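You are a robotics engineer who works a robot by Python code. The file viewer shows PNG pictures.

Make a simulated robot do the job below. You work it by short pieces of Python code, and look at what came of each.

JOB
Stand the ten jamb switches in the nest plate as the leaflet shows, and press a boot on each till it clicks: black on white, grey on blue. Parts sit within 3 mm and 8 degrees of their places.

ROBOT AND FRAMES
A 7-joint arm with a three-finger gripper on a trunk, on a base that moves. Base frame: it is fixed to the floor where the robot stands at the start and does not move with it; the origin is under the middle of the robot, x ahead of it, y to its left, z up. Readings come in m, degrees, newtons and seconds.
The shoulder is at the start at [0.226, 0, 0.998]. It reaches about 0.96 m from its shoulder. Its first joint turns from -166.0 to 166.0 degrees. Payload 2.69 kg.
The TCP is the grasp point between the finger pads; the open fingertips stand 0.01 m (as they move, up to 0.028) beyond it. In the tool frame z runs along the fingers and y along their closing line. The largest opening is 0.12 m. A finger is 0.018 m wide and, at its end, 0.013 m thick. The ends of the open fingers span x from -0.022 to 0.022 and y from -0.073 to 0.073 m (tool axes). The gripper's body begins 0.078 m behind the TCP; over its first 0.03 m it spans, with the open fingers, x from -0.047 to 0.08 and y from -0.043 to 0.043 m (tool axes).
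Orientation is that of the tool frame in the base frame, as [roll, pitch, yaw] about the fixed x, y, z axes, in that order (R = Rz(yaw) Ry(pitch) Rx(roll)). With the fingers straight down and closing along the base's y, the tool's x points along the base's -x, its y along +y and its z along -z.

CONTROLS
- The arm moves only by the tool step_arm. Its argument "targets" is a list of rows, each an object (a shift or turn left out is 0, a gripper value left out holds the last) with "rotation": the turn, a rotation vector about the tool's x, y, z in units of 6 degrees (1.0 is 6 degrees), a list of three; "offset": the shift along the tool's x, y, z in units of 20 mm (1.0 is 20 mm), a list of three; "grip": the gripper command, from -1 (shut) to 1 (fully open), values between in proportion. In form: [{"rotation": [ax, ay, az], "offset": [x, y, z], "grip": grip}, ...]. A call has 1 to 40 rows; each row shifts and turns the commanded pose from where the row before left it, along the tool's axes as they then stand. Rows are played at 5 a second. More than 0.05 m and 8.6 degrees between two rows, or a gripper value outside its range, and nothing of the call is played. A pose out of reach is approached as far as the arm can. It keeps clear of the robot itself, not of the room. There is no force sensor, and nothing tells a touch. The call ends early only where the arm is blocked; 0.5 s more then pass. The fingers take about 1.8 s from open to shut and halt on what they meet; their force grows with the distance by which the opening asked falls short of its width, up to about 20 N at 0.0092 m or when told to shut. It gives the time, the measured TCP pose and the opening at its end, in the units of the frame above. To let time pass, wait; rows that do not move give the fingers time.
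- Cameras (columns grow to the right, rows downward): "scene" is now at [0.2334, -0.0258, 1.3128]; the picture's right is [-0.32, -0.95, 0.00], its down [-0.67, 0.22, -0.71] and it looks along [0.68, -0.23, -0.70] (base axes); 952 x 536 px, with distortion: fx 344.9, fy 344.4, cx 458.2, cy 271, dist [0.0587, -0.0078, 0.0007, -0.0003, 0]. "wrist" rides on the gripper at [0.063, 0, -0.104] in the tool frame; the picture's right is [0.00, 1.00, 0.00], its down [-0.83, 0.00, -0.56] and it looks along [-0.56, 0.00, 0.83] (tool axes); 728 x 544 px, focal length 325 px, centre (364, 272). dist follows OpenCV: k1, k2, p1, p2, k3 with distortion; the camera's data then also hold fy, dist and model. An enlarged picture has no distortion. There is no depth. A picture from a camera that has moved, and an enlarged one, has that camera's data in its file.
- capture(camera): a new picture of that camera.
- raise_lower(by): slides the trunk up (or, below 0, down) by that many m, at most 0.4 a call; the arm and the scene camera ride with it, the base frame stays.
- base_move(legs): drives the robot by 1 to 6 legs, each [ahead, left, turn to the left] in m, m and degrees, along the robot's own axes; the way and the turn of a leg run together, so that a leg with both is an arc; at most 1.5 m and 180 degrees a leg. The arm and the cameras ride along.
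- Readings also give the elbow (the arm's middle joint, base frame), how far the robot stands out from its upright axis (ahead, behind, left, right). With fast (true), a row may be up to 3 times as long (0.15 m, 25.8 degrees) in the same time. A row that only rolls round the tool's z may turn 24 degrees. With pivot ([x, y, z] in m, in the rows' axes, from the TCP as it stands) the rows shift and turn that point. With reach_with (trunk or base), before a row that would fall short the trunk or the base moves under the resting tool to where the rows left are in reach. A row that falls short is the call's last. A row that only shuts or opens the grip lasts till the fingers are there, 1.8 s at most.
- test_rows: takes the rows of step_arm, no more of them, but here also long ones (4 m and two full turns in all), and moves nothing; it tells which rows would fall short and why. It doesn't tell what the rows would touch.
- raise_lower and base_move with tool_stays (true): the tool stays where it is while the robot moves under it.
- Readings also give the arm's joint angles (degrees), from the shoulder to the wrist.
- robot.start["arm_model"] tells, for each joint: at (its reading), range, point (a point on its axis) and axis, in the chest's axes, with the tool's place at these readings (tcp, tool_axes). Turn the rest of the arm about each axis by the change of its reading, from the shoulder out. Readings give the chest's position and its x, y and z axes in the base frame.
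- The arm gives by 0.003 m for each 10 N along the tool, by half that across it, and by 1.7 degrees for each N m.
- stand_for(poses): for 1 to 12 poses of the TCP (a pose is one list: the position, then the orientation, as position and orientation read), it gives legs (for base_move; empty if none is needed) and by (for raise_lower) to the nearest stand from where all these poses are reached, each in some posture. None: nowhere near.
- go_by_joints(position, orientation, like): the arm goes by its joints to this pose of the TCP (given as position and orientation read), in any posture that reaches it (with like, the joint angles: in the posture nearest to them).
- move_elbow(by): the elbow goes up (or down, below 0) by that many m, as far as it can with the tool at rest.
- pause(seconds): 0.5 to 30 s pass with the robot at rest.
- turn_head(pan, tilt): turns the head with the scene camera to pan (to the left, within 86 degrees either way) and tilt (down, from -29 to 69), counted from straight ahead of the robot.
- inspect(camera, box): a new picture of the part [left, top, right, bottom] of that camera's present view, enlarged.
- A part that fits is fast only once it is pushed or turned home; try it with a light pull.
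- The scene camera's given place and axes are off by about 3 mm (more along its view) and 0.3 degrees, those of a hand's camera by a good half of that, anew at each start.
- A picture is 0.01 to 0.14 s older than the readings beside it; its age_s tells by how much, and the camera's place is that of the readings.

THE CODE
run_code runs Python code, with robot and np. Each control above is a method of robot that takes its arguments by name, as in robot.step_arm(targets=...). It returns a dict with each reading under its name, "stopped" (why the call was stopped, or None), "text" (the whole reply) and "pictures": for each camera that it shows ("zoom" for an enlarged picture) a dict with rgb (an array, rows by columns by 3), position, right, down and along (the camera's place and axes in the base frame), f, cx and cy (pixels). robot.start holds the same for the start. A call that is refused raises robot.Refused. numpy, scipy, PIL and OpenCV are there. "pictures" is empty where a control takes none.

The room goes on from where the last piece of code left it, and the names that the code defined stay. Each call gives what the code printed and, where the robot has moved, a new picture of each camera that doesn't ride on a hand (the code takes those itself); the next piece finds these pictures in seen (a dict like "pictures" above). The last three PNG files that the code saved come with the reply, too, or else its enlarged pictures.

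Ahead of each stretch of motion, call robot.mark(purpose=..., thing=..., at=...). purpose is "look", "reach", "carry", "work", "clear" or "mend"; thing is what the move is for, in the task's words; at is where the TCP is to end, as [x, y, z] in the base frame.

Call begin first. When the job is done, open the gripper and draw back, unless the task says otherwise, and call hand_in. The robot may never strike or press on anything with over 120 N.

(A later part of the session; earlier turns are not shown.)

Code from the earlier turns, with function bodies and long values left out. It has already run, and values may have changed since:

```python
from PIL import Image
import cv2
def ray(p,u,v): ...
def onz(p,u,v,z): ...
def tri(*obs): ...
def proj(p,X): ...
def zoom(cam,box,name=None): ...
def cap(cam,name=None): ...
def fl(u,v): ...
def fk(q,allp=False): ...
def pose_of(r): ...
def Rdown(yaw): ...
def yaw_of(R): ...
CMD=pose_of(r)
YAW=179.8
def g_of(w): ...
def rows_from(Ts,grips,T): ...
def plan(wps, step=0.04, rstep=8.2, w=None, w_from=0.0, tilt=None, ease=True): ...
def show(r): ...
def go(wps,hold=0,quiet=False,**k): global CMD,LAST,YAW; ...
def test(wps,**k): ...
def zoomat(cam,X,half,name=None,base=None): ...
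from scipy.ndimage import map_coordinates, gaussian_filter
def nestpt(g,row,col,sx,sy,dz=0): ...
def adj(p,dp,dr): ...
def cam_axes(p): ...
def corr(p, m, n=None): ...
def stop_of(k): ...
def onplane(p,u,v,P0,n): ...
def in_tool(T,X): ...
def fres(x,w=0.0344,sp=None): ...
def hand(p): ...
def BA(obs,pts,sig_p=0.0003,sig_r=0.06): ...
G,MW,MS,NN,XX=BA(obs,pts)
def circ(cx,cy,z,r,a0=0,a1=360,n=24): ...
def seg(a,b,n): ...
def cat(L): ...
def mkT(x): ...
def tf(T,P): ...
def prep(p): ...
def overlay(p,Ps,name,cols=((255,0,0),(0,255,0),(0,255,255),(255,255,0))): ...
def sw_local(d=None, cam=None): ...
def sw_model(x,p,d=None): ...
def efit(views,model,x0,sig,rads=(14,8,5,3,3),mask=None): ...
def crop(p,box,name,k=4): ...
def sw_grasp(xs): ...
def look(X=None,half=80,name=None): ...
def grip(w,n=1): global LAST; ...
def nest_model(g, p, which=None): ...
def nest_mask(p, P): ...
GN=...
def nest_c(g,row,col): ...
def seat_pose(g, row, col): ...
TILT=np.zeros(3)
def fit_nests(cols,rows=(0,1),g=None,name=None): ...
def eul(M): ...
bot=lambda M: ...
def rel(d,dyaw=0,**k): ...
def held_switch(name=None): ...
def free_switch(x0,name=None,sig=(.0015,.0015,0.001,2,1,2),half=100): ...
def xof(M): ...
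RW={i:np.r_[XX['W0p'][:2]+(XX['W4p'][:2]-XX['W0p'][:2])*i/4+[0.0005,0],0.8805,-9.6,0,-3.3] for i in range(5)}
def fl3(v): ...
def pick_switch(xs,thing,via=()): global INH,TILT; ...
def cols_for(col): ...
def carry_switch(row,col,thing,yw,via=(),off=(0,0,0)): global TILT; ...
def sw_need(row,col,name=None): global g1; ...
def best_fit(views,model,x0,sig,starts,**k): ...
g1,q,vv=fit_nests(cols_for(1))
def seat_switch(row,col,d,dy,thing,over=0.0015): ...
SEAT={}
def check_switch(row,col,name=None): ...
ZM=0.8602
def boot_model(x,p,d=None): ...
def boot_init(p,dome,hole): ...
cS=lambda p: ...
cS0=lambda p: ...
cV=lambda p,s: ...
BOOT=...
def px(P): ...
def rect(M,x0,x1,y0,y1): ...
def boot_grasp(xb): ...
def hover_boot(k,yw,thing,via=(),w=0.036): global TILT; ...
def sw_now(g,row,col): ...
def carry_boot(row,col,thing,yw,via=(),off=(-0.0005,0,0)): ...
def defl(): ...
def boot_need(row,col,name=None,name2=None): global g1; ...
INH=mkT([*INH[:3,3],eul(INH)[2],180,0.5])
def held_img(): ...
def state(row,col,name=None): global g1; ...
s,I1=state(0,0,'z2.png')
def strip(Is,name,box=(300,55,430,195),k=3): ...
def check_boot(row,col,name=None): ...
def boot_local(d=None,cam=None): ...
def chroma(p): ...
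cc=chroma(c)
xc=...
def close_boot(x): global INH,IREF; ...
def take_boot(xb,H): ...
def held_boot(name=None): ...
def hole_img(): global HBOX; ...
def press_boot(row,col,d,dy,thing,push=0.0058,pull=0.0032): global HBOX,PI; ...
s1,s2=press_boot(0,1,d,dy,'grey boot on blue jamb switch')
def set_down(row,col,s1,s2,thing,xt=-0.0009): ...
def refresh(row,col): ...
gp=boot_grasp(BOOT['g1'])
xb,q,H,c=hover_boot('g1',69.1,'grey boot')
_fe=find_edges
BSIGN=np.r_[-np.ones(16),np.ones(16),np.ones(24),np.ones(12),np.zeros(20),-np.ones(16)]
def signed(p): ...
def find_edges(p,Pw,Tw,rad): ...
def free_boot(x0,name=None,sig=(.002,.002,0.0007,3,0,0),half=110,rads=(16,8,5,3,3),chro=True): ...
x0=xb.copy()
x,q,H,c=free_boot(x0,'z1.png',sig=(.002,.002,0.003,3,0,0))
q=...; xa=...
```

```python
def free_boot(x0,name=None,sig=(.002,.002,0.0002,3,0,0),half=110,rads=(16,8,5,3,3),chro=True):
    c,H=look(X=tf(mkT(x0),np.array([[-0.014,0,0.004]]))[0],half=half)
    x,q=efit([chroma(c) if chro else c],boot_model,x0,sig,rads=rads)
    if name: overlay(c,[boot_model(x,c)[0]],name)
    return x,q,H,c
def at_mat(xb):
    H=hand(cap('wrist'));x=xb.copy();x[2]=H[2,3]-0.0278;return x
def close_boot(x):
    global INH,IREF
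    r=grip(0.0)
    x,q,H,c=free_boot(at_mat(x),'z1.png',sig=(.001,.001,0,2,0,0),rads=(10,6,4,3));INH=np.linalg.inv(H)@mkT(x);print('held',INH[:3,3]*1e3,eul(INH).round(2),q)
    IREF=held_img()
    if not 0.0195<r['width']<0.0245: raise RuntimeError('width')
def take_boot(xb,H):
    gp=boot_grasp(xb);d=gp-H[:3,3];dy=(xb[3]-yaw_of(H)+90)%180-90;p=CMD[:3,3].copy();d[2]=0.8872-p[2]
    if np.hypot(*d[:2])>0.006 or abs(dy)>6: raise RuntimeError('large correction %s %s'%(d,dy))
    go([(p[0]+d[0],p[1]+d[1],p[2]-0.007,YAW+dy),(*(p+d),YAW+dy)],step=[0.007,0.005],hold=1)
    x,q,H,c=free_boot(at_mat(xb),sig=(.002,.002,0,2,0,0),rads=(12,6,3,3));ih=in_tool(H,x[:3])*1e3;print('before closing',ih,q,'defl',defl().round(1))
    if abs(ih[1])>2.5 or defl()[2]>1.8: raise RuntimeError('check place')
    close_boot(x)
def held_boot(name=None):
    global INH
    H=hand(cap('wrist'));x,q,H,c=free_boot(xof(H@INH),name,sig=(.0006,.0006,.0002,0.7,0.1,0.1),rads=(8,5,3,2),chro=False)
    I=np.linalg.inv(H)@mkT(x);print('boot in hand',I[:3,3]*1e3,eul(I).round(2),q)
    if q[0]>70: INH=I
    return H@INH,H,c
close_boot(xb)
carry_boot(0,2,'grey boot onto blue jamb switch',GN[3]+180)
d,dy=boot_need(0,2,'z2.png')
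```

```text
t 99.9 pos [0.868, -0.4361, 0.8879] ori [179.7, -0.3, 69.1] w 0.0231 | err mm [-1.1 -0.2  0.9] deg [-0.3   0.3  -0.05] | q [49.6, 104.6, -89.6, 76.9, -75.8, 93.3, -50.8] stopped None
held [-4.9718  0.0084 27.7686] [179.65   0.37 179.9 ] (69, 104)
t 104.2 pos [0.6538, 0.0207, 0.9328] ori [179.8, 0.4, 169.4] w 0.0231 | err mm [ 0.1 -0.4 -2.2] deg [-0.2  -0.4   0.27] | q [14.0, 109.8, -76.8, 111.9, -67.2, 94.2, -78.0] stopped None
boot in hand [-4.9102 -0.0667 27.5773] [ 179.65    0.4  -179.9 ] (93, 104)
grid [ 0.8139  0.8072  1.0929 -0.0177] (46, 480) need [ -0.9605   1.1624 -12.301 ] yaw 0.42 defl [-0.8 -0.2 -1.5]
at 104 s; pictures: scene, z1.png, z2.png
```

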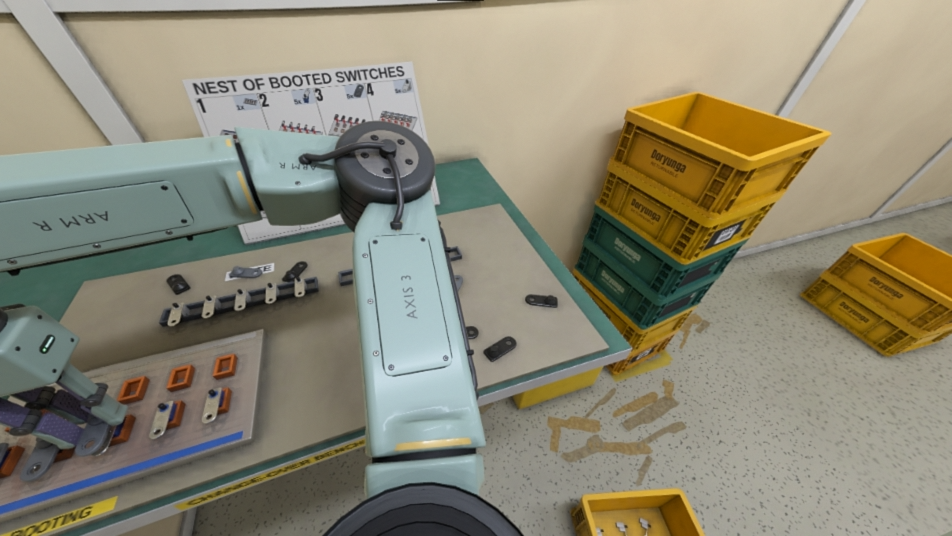

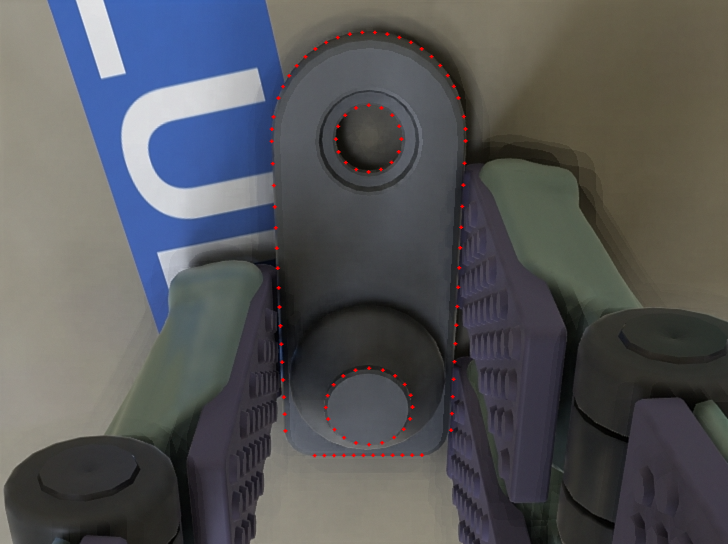

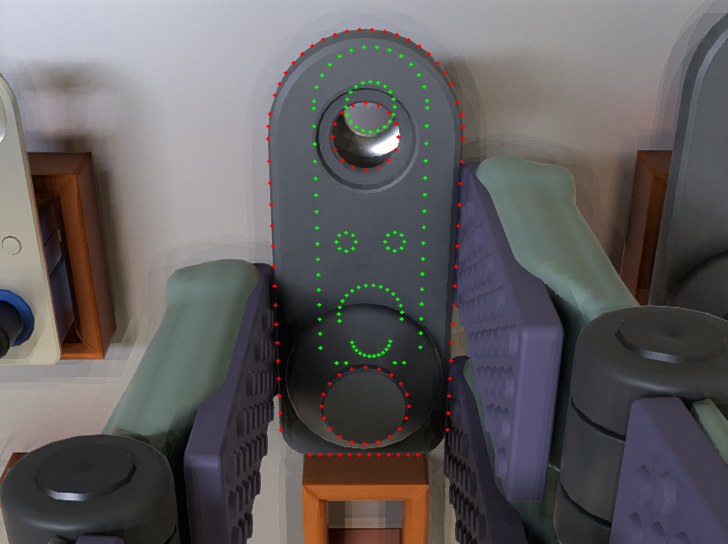

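```python
def nest_mask(p,P):
    if '_m' not in p:
        a=p['rgb'].astype(float);R,Gc,B=a[...,0],a[...,1],a[...,2]
        org=(R>1.4*Gc)&(R>1.8*B)&(R>40);pale=(R<1.38*Gc)&(R>0.93*Gc)&(B<1.2*Gc)&(B>0.62*Gc)&(Gc>62)
        k=max(5,int(p['f']/110))|1
        fo=cv2.blur(org.astype(np.float32),(2*k+1,2*k+1));fp=cv2.blur(pale.astype(np.float32),(2*k+1,2*k+1))
        p['_m']=(fo>0.05)&(fp>0.05)&(fo+fp>0.7)
    uv=np.round(proj(p,P)).astype(int);H,W=p['_m'].shape;ok=(uv[:,0]>=0)&(uv[:,0]<W)&(uv[:,1]>=0)&(uv[:,1]<H)
    out=np.zeros(len(P),bool);out[ok]=p['_m'][uv[ok,1],uv[ok,0]];return out
def fit_nests(cols=None,rows=(0,1),g=None,name=None):
    g=GN if g is None else g
    b=corr(cap('wrist'),MW);views=[]
    vc=float(np.clip(proj(b,np.mean([nest_c(g,r_,2) for r_ in (0,1)],0)-[0,0,0.004])[0,1],95,330))
    uv=proj(b,np.array([nest_c(g,r_,c_) for r_ in (0,1) for c_ in range(5)]))
    for u in (122,364,606):
        if (abs(uv[:,0]-u)<125).any(): views.append(corr(zoom('wrist',[u-121,vc-90,u+121,vc+90]),MW))
    gg,q=efit(views,nest_model,g,[.002,.002,.002,.5,0,0,0,0,0],rads=(14,7,4,3),mask=nest_mask)
    if name:
        ims=[]
        for v in views:
            P=nest_model(gg,v)[0];ims.append(overlay(v,[P[nest_mask(v,P)]],None,cols=((0,255,0),)))
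        Image.fromarray(np.hstack(ims)).resize((600*len(ims),448)).save(name)
    return gg,q,views
d,dy=boot_need(0,2,'z2.png','z1.png')
```

```text
boot in hand [-4.8816 -0.0753 27.4674] [ 179.65    0.42 -179.88] (90, 104)
grid [ 0.7789  0.7973  1.1378 -0.0338] (77, 720) need [ -0.9649   1.1553 -12.3658] yaw 0.42 defl [-0.8 -0.2 -1.5]
at 104 s; pictures: z1.png, z2.png
```

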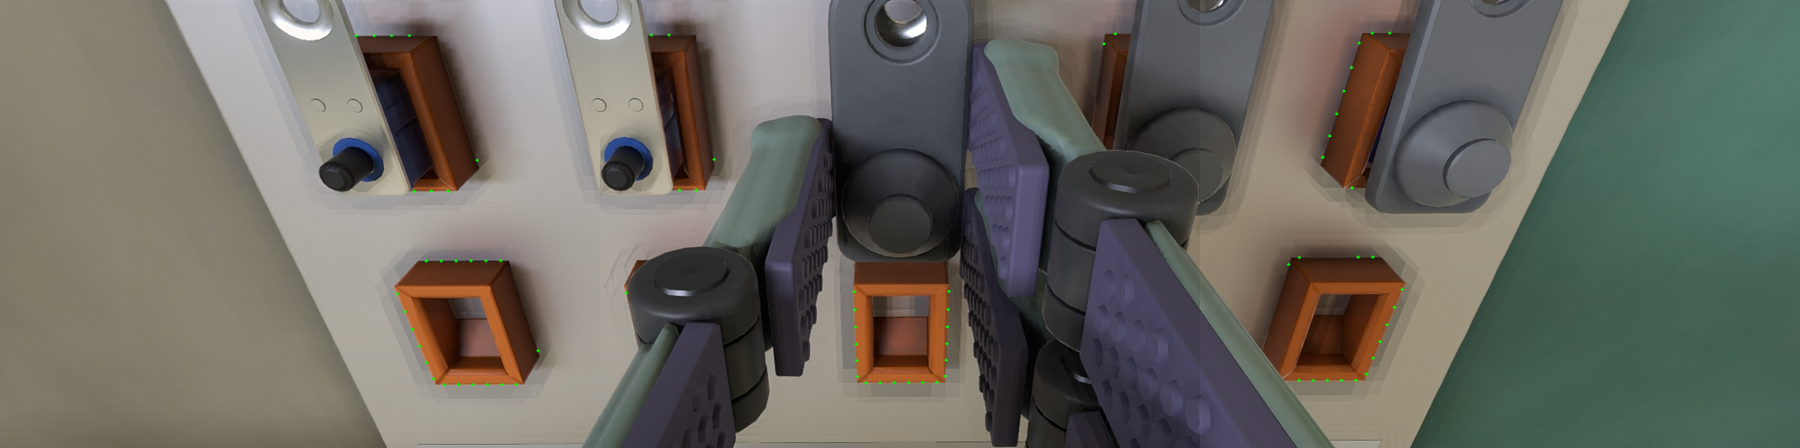

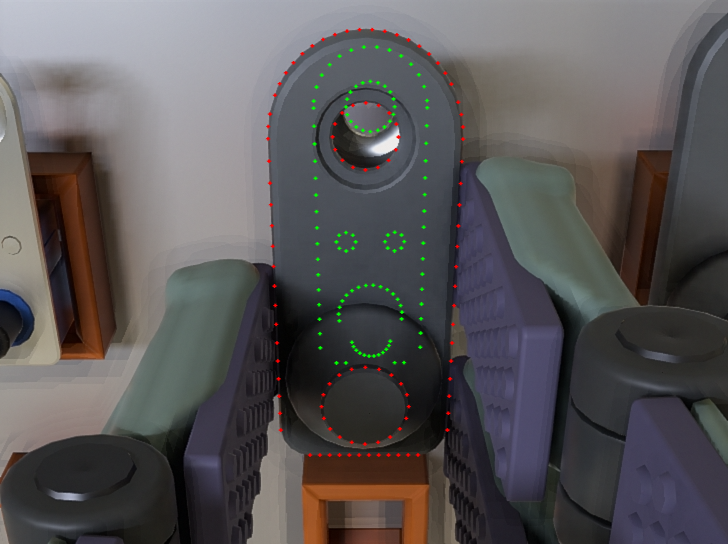

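```python
s1,s2=press_boot(0,2,d,dy,'grey boot on blue jamb switch')
```

```text
t 106.3 pos [0.6519, 0.0219, 0.9195] ori [179.6, 0.8, 169.9] w 0.0231 | err mm [-0.9 -0.4  4.7] deg [-0.4  -0.8   0.18] | q [13.9, 108.8, -78.1, 113.1, -68.9, 92.9, -77.7] stopped None
switch origin in hand [-5.2  -0.16 25.34] pitch/roll of hand [179.66   0.68] (80, 720) defl [-0.1  0.2  4.9] w 0.0231
switch origin in hand [-4.82 -0.15 27.88] pitch/roll of hand [179.83   0.4 ] (83, 720) defl [ 0.1 -0.1 -2.1] w 0.0231
pressed: boot bottom below plate top 2.13  pull rose 2.54
at 108 s; pictures: scene, z1.png, z2.png
```

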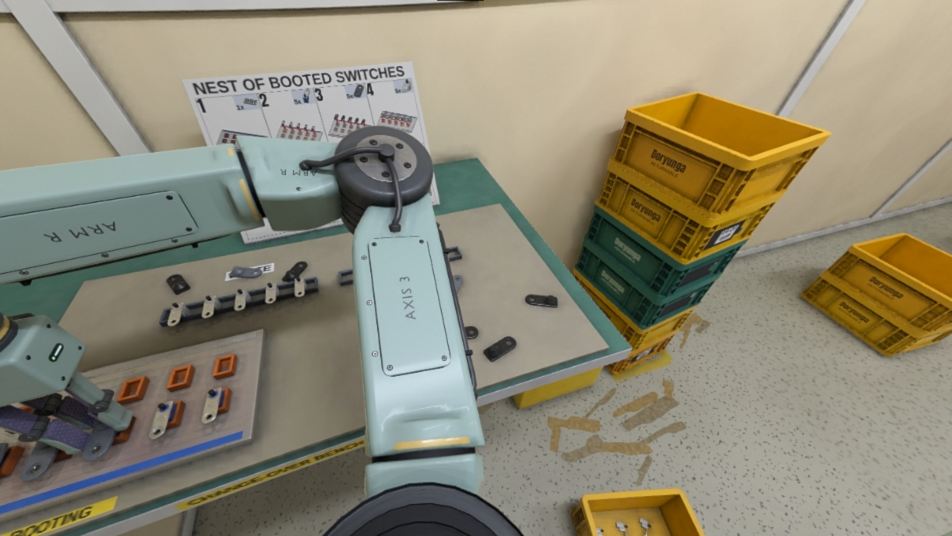

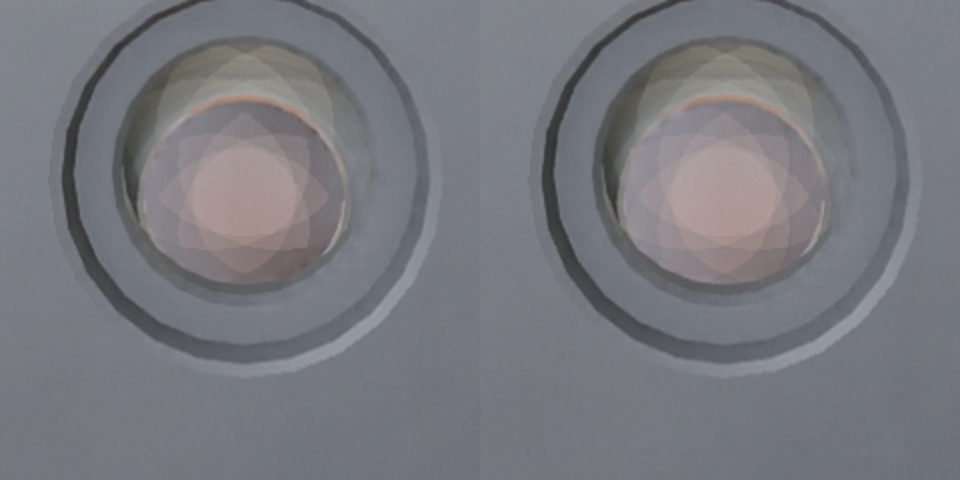

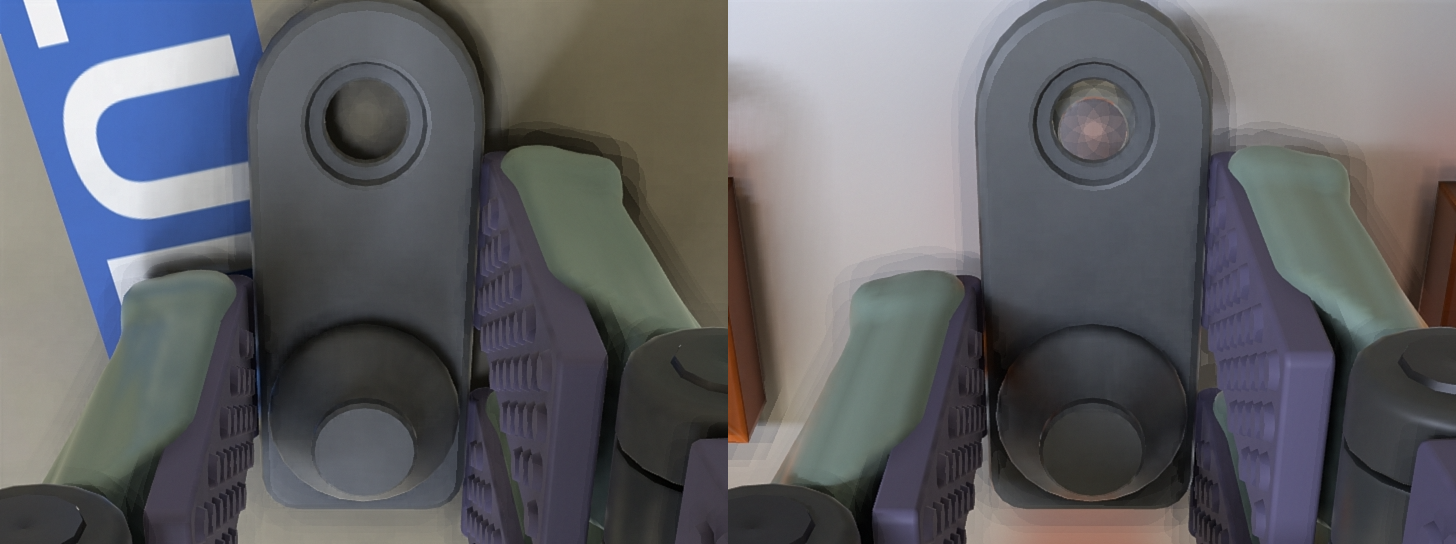

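```python
set_down(0,2,s1,s2,'booted blue switch')
c=check_boot(0,2,'z3.png');refresh(0,3)
xb,q,H,c=hover_boot('g3',133.4,'grey boot')
take_boot(xb,H)
carry_boot(0,3,'grey boot onto blue jamb switch',GN[3])
d,dy=boot_need(0,3,'z2.png','z4.png')
```

```text
boot vs ideal before set-down [-0.0836  0.578   0.4133]
t 109.1 pos [0.6528, 0.0226, 0.9168] ori [179.8, 0.5, 169.9] w 0.0356 | err mm [ 0.9  0.8 -3.3] deg [-0.2  -0.5   0.19] | q [13.9, 108.7, -78.2, 113.2, -68.8, 92.9, -77.6] stopped None
boot vs ideal plate [-0.9762  0.308  -1.7393] [-0.12 -0.89  0.02] (84, 104)
switch 0 3 now [-0.0806 -0.15    0.5018] [-0.01  0.72 -0.32] (99, 114) before [-0.1188 -0.4674  0.6792] [-0.04  0.67 -0.04]
t 113.1 pos [0.6835, -0.4425, 0.9024] ori [179.5, 0.0, 133.4] w 0.0356 | err mm [-0.5 -0.4 -1.3] deg [-0.5  0.   0. ] | q [78.4, 101.6, -75.8, 114.2, -73.5, 97.4, -104.7] stopped None
boot [ 1.4577 -0.8746 -0.2561  0.2197  0.      0.    ] (86, 104) hand-cmd [ 0.4384 -0.7111 -0.9594]
t 114.2 pos [0.6847, -0.4432, 0.8877] ori [179.6, 0.1, 133.4] w 0.0356 | err mm [-0.3 -1.   0.5] deg [-0.4  -0.1   0.17] | q [78.3, 100.6, -77.4, 114.8, -75.1, 96.4, -104.4] stopped None
before closing [ 5.6157 -0.4456 27.7779] (79, 104) defl [-0.3  0.2  0.4]
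t 115.0 pos [0.6844, -0.4429, 0.8879] ori [179.8, 0.3, 133.6] w 0.023 | err mm [-0.6 -0.7  0.7] deg [-0.2  -0.3  -0.03] | q [78.3, 100.6, -77.5, 114.9, -75.2, 96.4, -104.4] stopped None
held [ 5.4908 -0.1591 27.7755] [-179.72    0.26   -0.3 ] (81, 104)
t 120.2 pos [0.6431, -0.0311, 0.9335] ori [-179.7, -0.6, -10.5] w 0.023 | err mm [-0.6 -0.1 -1.5] deg [0.3  0.6  0.17] | q [23.5, 109.6, -73.9, 119.2, -65.7, 93.5, 100.2] stopped None
boot in hand [ 5.6066 -0.1876 27.6116] [-179.72    0.2    -0.35] (94, 104)
grid [0.1931 0.5731 0.7613 0.0142] (79, 720) need [ -0.1423   0.3272 -11.8727] yaw -0.17 defl [-0.4  0.  -1.5]
at 120 s; pictures: scene, z1.png, z4.png, z2.png
```

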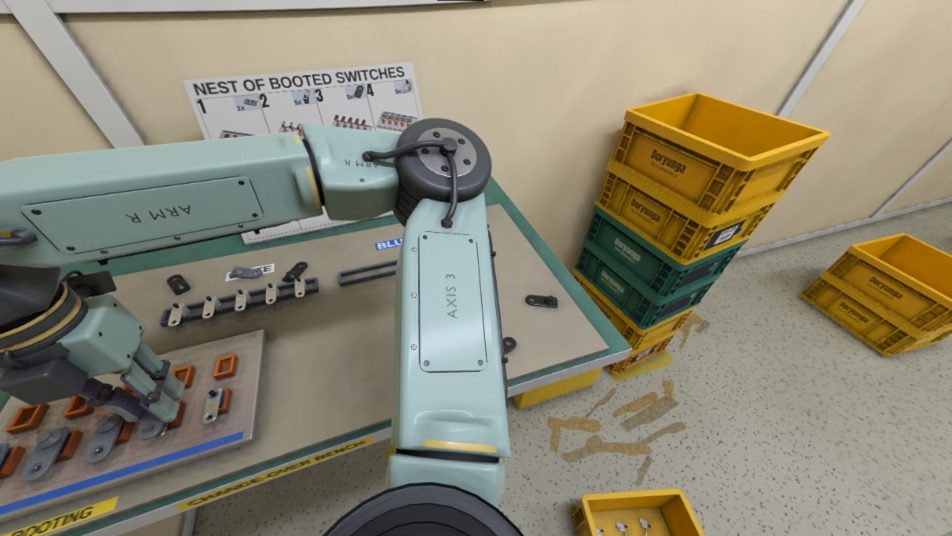

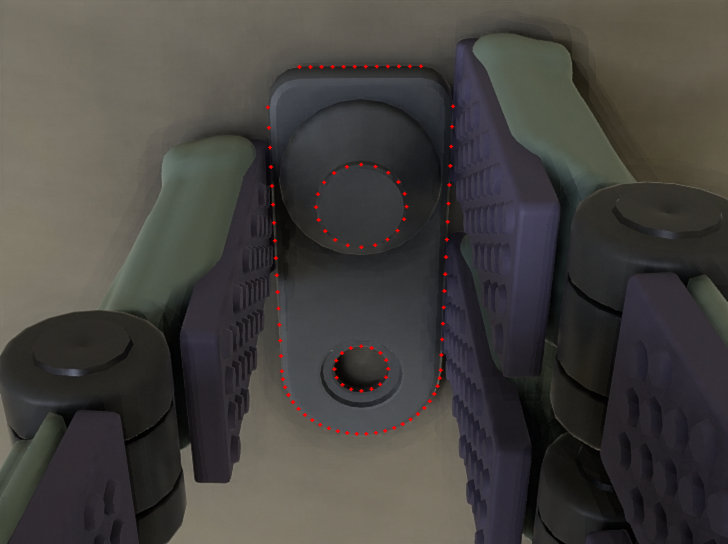

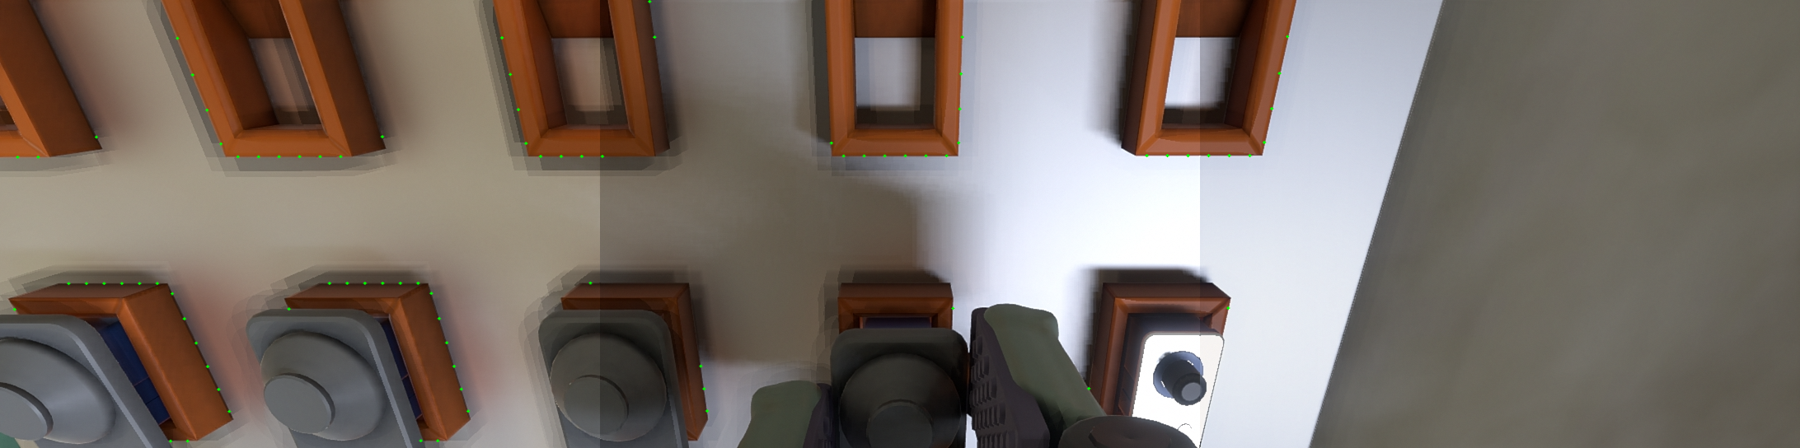

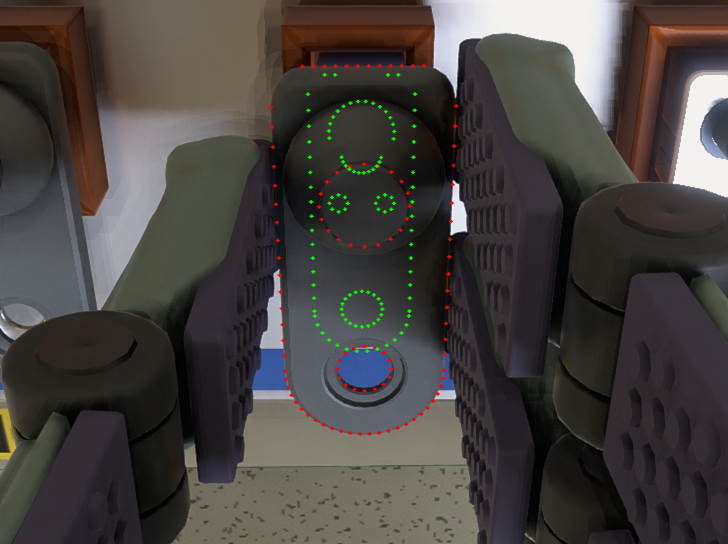

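```python
s1,s2=press_boot(0,3,d,dy,'grey boot on blue jamb switch')
```

```text
t 122.3 pos [0.6445, -0.0294, 0.9199] ori [-179.9, -0.6, -10.6] w 0.023 | err mm [0.9 1.3 4.6] deg [0.1 0.6 0.1] | q [23.2, 108.9, -75.7, 119.9, -67.1, 92.4, 100.6] stopped None
switch origin in hand [ 5.49  1.57 24.96] pitch/roll of hand [-179.87   -0.65] (36, 720) defl [-1.2  1.5  3.4] w 0.023
switch origin in hand [ 5.48 -0.29 27.6 ] pitch/roll of hand [-179.85   -0.28] (75, 720) defl [ 0.8  0.2 -1. ] w 0.023
pressed: boot bottom below plate top 2.65  pull rose 2.64
at 124 s; pictures: scene, z1.png, z2.png
```

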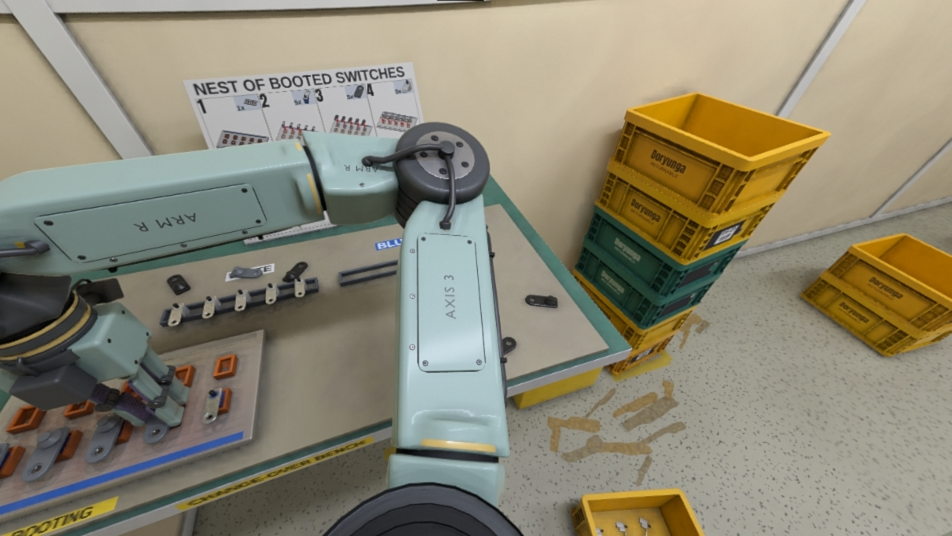

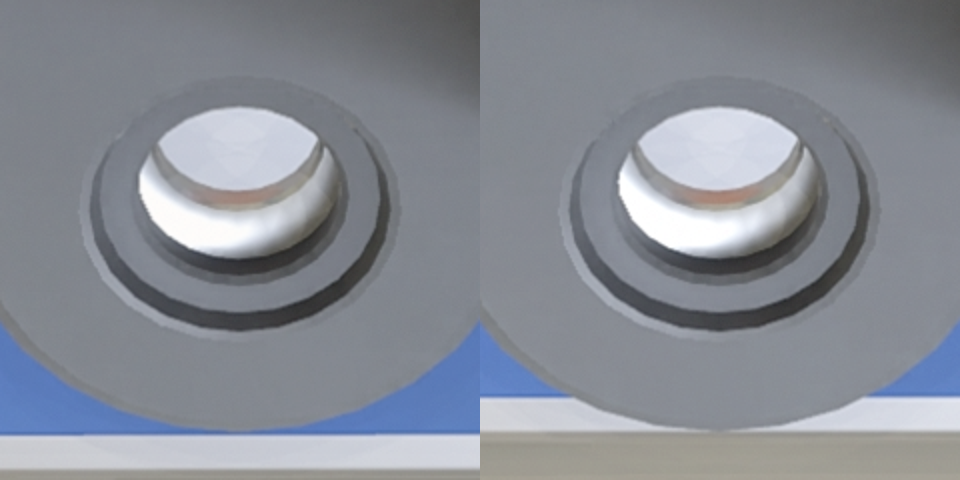

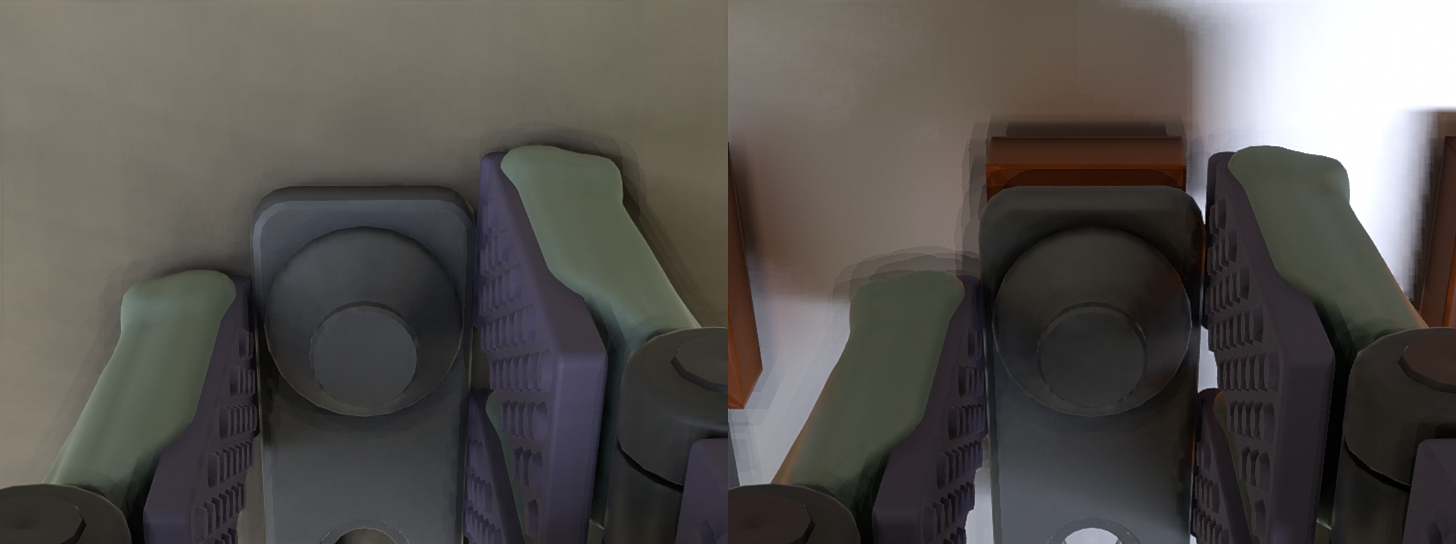

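```python
def fit_nests(cols=None,rows=(0,1),g=None,name=None):
    g=GN if g is None else g
    b=corr(cap('wrist'),MW);views=[]
    vc=float(np.clip(proj(b,np.mean([nest_c(g,r_,2) for r_ in (0,1)],0)-[0,0,0.004])[0,1],95,330))
    uv=proj(b,np.array([nest_c(g,r_,c_) for r_ in (0,1) for c_ in range(5)]))
    for u in (122,364,606):
        if (abs(uv[:,0]-u)<125).any(): views.append(corr(zoom('wrist',[u-121,vc-90,u+121,vc+90]),MW))
    R=[]
    for s in ((0,0),(0,1.5),(0,-1.5),(1.5,0),(-1.5,0)):
        R.append(efit(views,nest_model,g+np.r_[s[0]*1e-3,s[1]*1e-3,np.zeros(7)],[.002,.002,.002,.5,0,0,0,0,0],rads=(14,7,4,3),mask=nest_mask))
        if R[-1][1][0]>=65: break
    gg,q=max(R,key=lambda r:r[1][0])
    if name:
        ims=[]
        for v in views:
            P=nest_model(gg,v)[0];ims.append(overlay(v,[P[nest_mask(v,P)]],None,cols=((0,255,0),)))
        Image.fromarray(np.hstack(ims)).resize((600*len(ims),448)).save(name)
    return gg,q,views
set_down(0,3,s1,s2,'booted blue switch')
c=check_boot(0,3,'z3.png');refresh(0,4)
gp=boot_grasp(BOOT['gw']);print(test([(gp[0],gp[1],0.94,57.8),(*gp,57.8)]))
xb,q,H,c=hover_boot('gw',57.8,'grey boot')
take_boot(xb,H)
carry_boot(0,4,'grey boot onto blue jamb switch',GN[3])
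d,dy=boot_need(0,4,'z2.png')
```

```text
boot vs ideal before set-down [ 0.0107 -0.5692 -0.011 ]
t 125.1 pos [0.6434, -0.0292, 0.9186] ori [179.9, -0.3, -10.6] w 0.0368 | err mm [ 0.6  0.7 -1.9] deg [-0.1  0.3  0.1] | q [23.2, 108.9, -75.7, 119.9, -66.8, 92.3, 100.5] stopped None
boot vs ideal plate [-0.8243 -0.3978 -2.041 ] [-0.3  -0.79  0.12] (90, 104)
switch 0 4 now [ 0.6367 -0.0611  0.5022] [-0.02 -0.16 -0.08] (62, 114) before [-0.102  -0.3865  0.5232] [ 0.01  0.59 -0.51]
every row is in reach
t 129.0 pos [0.9067, -0.1197, 0.9032] ori [179.6, -0.3, 57.7] w 0.0368 | err mm [ 0.2 -0.3 -0.5] deg [-0.4  0.3  0.1] | q [16.3, 100.7, -82.6, 71.9, -82.3, 99.9, -10.3] stopped None
boot [-0.1786  0.4284 -0.0383  0.563   0.      0.    ] (47, 104) hand-cmd [ 1.0418 -0.3626  0.0588]
t 130.1 pos [0.9048, -0.1181, 0.8884] ori [179.7, -0.4, 58.3] w 0.0365 | err mm [-0.6  0.6  1.2] deg [-0.3   0.4   0.26] | q [16.7, 99.5, -83.4, 73.3, -83.0, 98.5, -10.1] stopped None
before closing [ 6.6765  0.4024 27.8404] (62, 104) defl [-0.6  0.2 -0.5]
t 130.9 pos [0.9046, -0.1179, 0.8882] ori [179.7, -0.5, 58.2] w 0.0233 | err mm [-0.8  0.8  1. ] deg [-0.3   0.5   0.36] | q [16.8, 99.4, -83.4, 73.3, -83.0, 98.5, -10.1] stopped None
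held [ 6.3372  0.0256 27.8416] [-179.66   -0.36   -0.04] (58, 104)
t 134.4 pos [0.6324, -0.0814, 0.9319] ori [180.0, -0.2, -10.4] w 0.0233 | err mm [-1.2  0.3 -3.2] deg [-0.    0.2   0.07] | q [33.0, 109.2, -71.0, 124.8, -63.8, 93.7, 96.8] stopped None
boot in hand [ 6.694  -0.1445 27.7071] [-179.67   -0.43   -0.14] (75, 104)
grid [-0.5014  0.717   0.2351 -0.0134] (59, 480) need [  0.1982   1.084  -10.8619] yaw -0.58 defl [-1.5 -0.6 -4.1]
at 134 s; pictures: scene, z3.png, z1.png, z2.png
```

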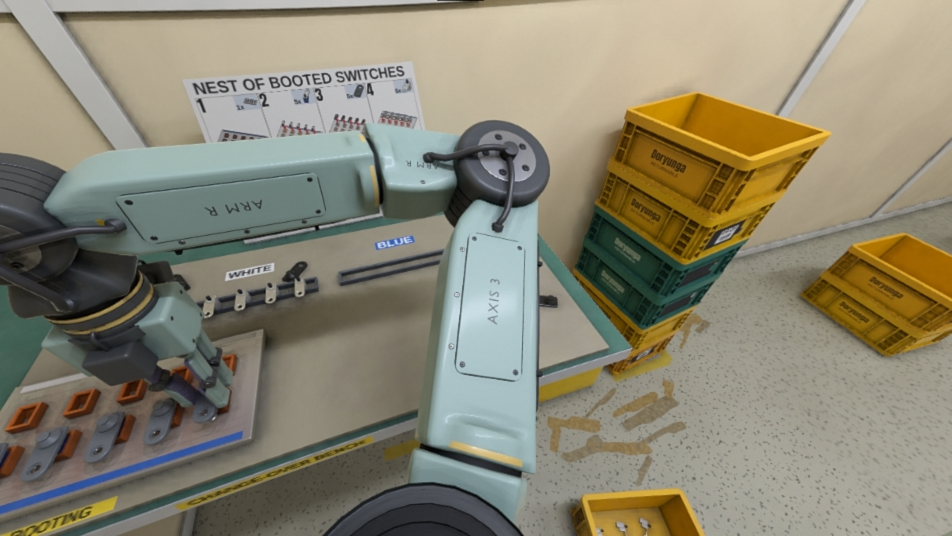

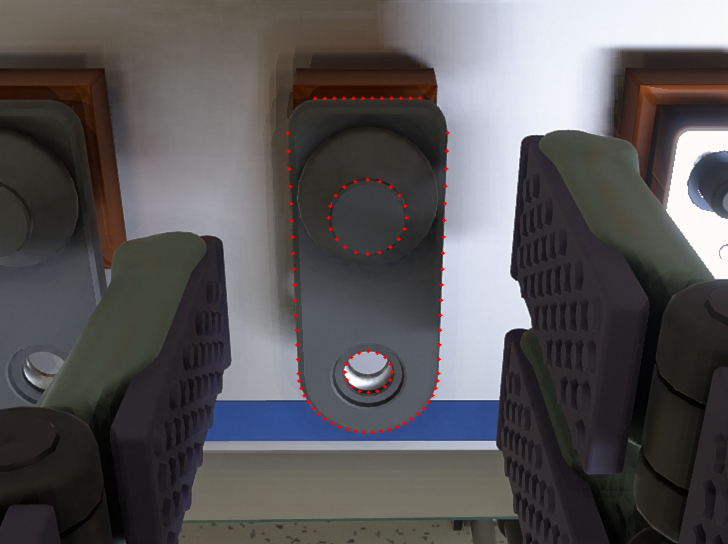

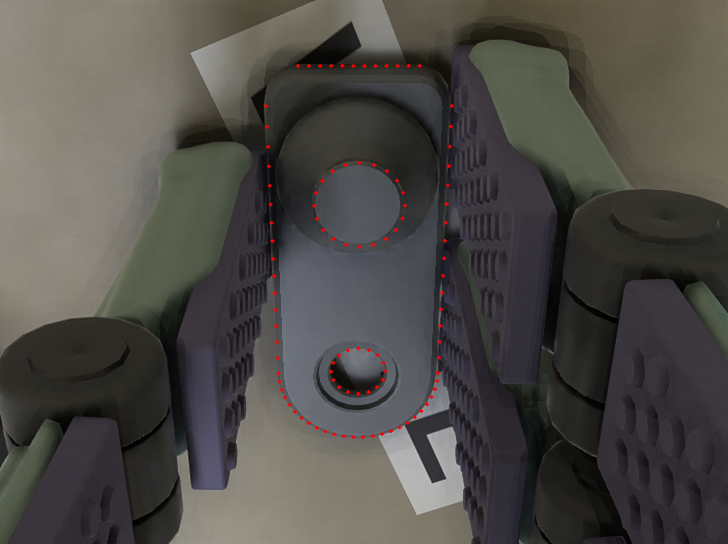

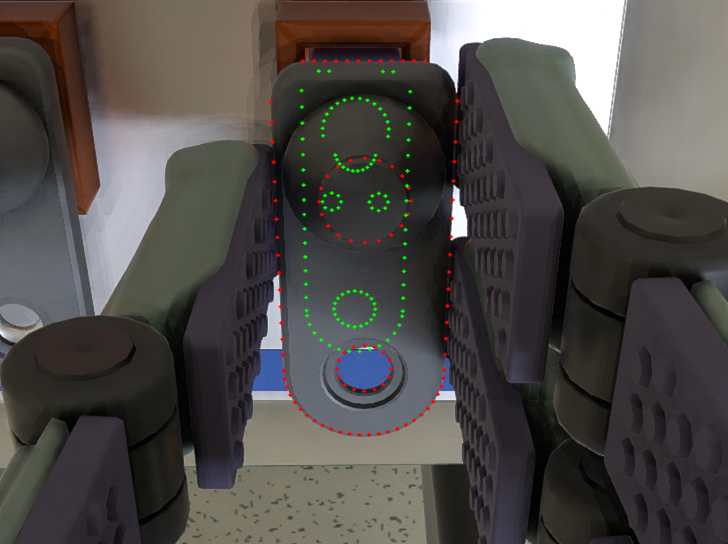

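```python
s1,s2=press_boot(0,4,d,dy,'grey boot on blue jamb switch')
```

```text
t 136.5 pos [0.6325, -0.0806, 0.92] ori [-179.9, -0.7, -10.9] w 0.0233 | err mm [-1.3 -0.   3.6] deg [ 0.1   0.7  -0.01] | q [32.8, 108.8, -72.8, 125.7, -65.5, 92.2, 97.7] stopped None
switch origin in hand [ 6.32  0.13 25.45] pitch/roll of hand [-179.94   -0.71] (60, 480) defl [-0.2 -0.   2.5] w 0.0233
switch origin in hand [ 6.5   0.18 28.54] pitch/roll of hand [-179.99   -0.43] (63, 480) defl [ 0.3  1.  -2.2] w 0.0233
pressed: boot bottom below plate top 2.25  pull rose 3.08
at 138 s; pictures: scene, z1.png, z2.png
```

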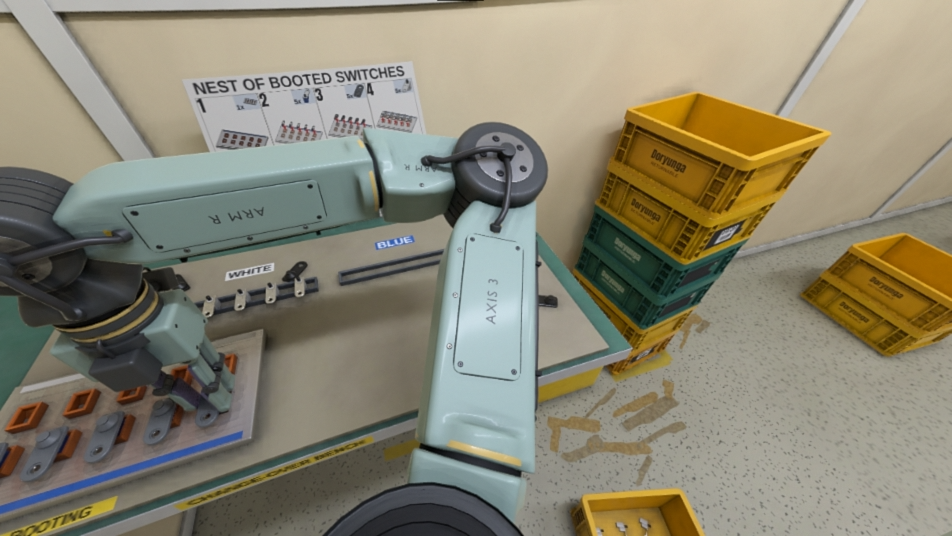

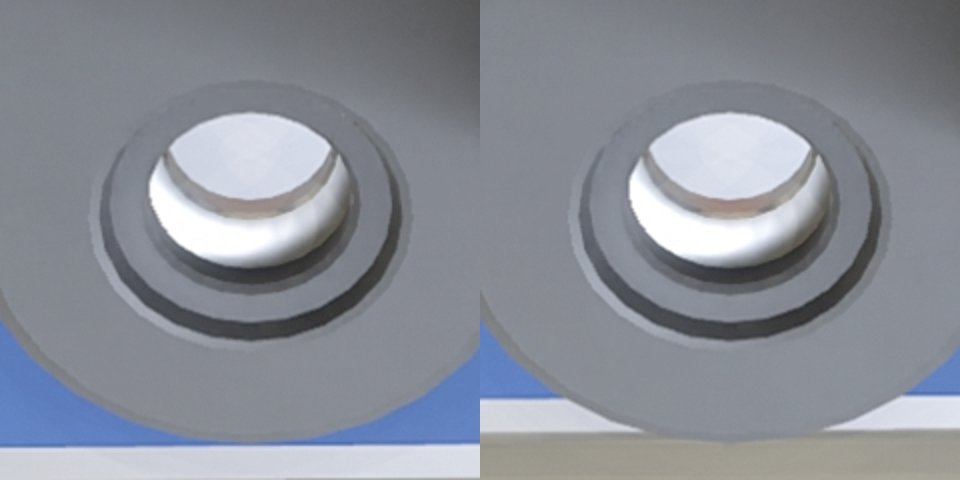

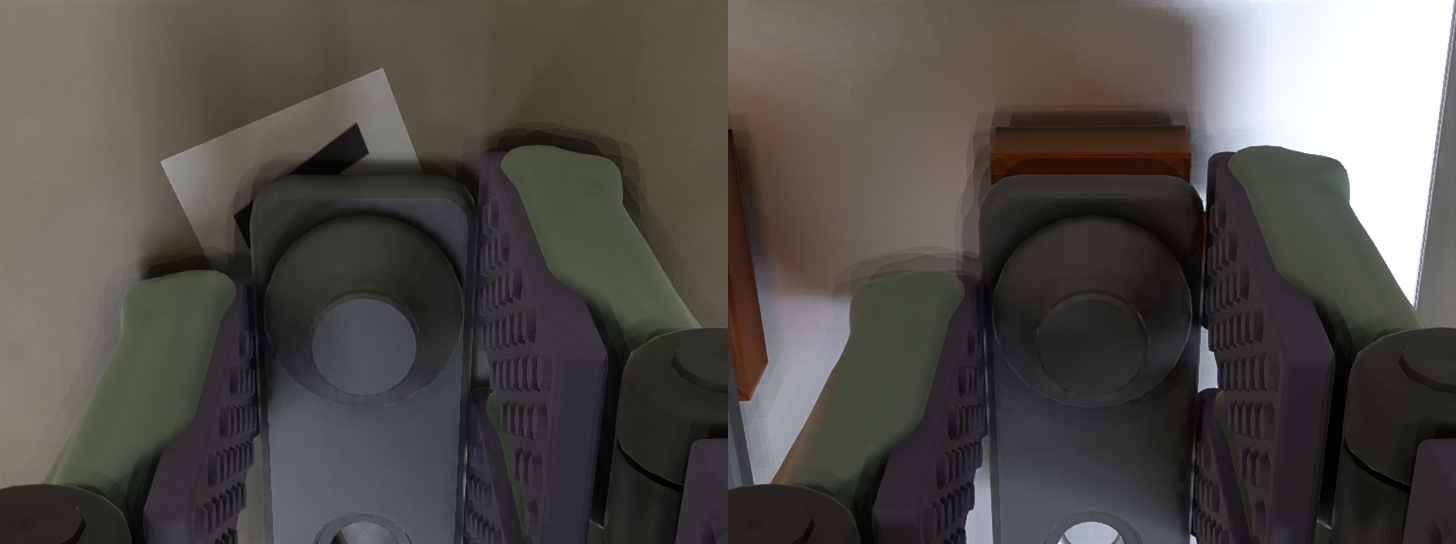

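```python
set_down(0,4,s1,s2,'booted blue switch')
c=check_boot(0,4,'z3.png')
def pick_switch(xs,thing,tabside=True):
    global TILT,INH
    gp=sw_grasp(xs)+[0,0,0.0008];yw=xs[3]+(180 if tabside else 0);TILT=np.array([0,-3.3 if tabside else 3.3,0])
    robot.mark(purpose='reach',thing=thing,at=fl3(gp))
    d=CMD[:2,3]-gp[:2];d/=np.linalg.norm(d)
    wps=[(*(gp[:2]+d*0.017),0.945,yw),(gp[0]-0.001,gp[1],gp[2]+0.022,yw),(*gp,yw)]
    go(wps,step=[0.04,0.02,0.012],hold=1,w=0.032)
    x,q,H=free_switch(xs,'z1.png');d=in_tool(H,x[:3])*1e3;print('before closing',d,x[3:].round(2),q)
    if q[0]<60 or abs(d[1])>3 or abs(d[0]+(7 if tabside else -7))>3 or abs(d[2]-21.3)>2.2: raise RuntimeError('check')
    r=grip(0.0)
    x,q,H=free_switch(x,'z1.png',sig=(.001,.001,.0005,2,1,1));INH=np.linalg.inv(H)@mkT(x);print('held',INH[:3,3]*1e3,eul(INH).round(2),q)
    if not 0.0135<r['width']<0.0156: raise RuntimeError('width')
def carry_switch(row,col,thing,yw,off=(-0.0005,0.0004,0)):
    global TILT
    t=(seat_pose(GN,row,col)@np.linalg.inv(mkT([*INH[:3,3],eul(INH)[2],180,0])))[:3,3]+np.array(off)
    robot.mark(purpose='carry',thing=thing,at=fl3(t))
    p0=CMD[:3,3].copy();up=-CMD[:3,2];y0=YAW;sg=np.sign(yw-y0)
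    go([(*(p0+up*0.016),YAW)],step=0.008,quiet=True)
    TILT=np.zeros(3);d=t[:2]-p0[:2];d/=np.linalg.norm(d)
    wps=[(*(p0[:2]+d*0.006),0.945,y0),(*(p0[:2]+d*0.018),0.957,y0+sg*14),(*(t[:2]-d*0.01),0.957,yw-sg*8),(t[0],t[1],0.947,yw),(t[0],t[1],t[2]+0.0145,yw)]
    go(wps,step=[0.025,0.04,0.045,0.02,0.012],hold=1)
pick_switch(RW[4],'first white jamb switch',tabside=False)
carry_switch(1,4,'white jamb switch to its nest',GN[3]+180)
d,dy=sw_need(1,4,'z2.png');held_switch('z4.png');
```

```text
boot vs ideal before set-down [ 0.0871 -0.0685  0.8315]
t 139.3 pos [0.6332, -0.0801, 0.9187] ori [-179.9, -0.4, -10.9] w 0.0356 | err mm [ 0.3  0.2 -2.4] deg [ 0.1   0.4  -0.01] | q [32.8, 108.8, -72.8, 125.7, -65.2, 92.2, 97.7] stopped None
boot vs ideal plate [-0.6124 -0.0219 -1.9346] [-0.25 -0.33 -0.46] (91, 104)
t 142.6 pos [0.8066, -0.2095, 0.9006] ori [180.0, -3.8, -10.0] w 0.0317 | err mm [ 0.9 -1.8 -0.8] deg [-0.02  0.5   0.4 ] | q [40.0, 102.3, -79.7, 102.9, -78.9, 95.6, 64.9] stopped None
before closing [ 6.7323 -1.6421 19.7983] [-9.69  0.07 -3.87] (68, 114)
t 143.3 pos [0.8054, -0.2071, 0.9002] ori [180.0, -3.8, -10.0] w 0.0147 | err mm [-0.3  0.6 -1.2] deg [-0.02  0.5   0.4 ] | q [40.1, 102.3, -79.7, 103.1, -78.9, 95.5, 65.1] stopped None
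held [ 7.6353 -1.2076 20.2447] [-178.9    -0.55   -0.89] (43, 114)
t 149.9 pos [0.6947, -0.0896, 0.9268] ori [-180.0, 0.5, 169.6] w 0.0147 | err mm [-0.2  1.4 -2.2] deg [ 0.   -0.5   0.07] | q [30.1, 102.8, -72.3, 115.7, -71.1, 99.8, -89.9] stopped None
switch in hand [ 7.3616 -0.1595 19.9868] eul [169.23   1.27   1.52] (76, 114) hand-cmd [ 0.0659 -1.2334 -1.5435]
grid shift [-0.8562 -0.6072  0.9291  0.0555] (89, 480) need [ -1.2857  -0.152  -12.3051] yaw 0.49
switch in hand [ 7.3596 -0.1583 19.9725] eul [169.22   1.26   1.58] (78, 114) hand-cmd [ 0.0659 -1.2334 -1.5435]
at 150 s; pictures: scene, z1.png, z2.png, z4.png
```

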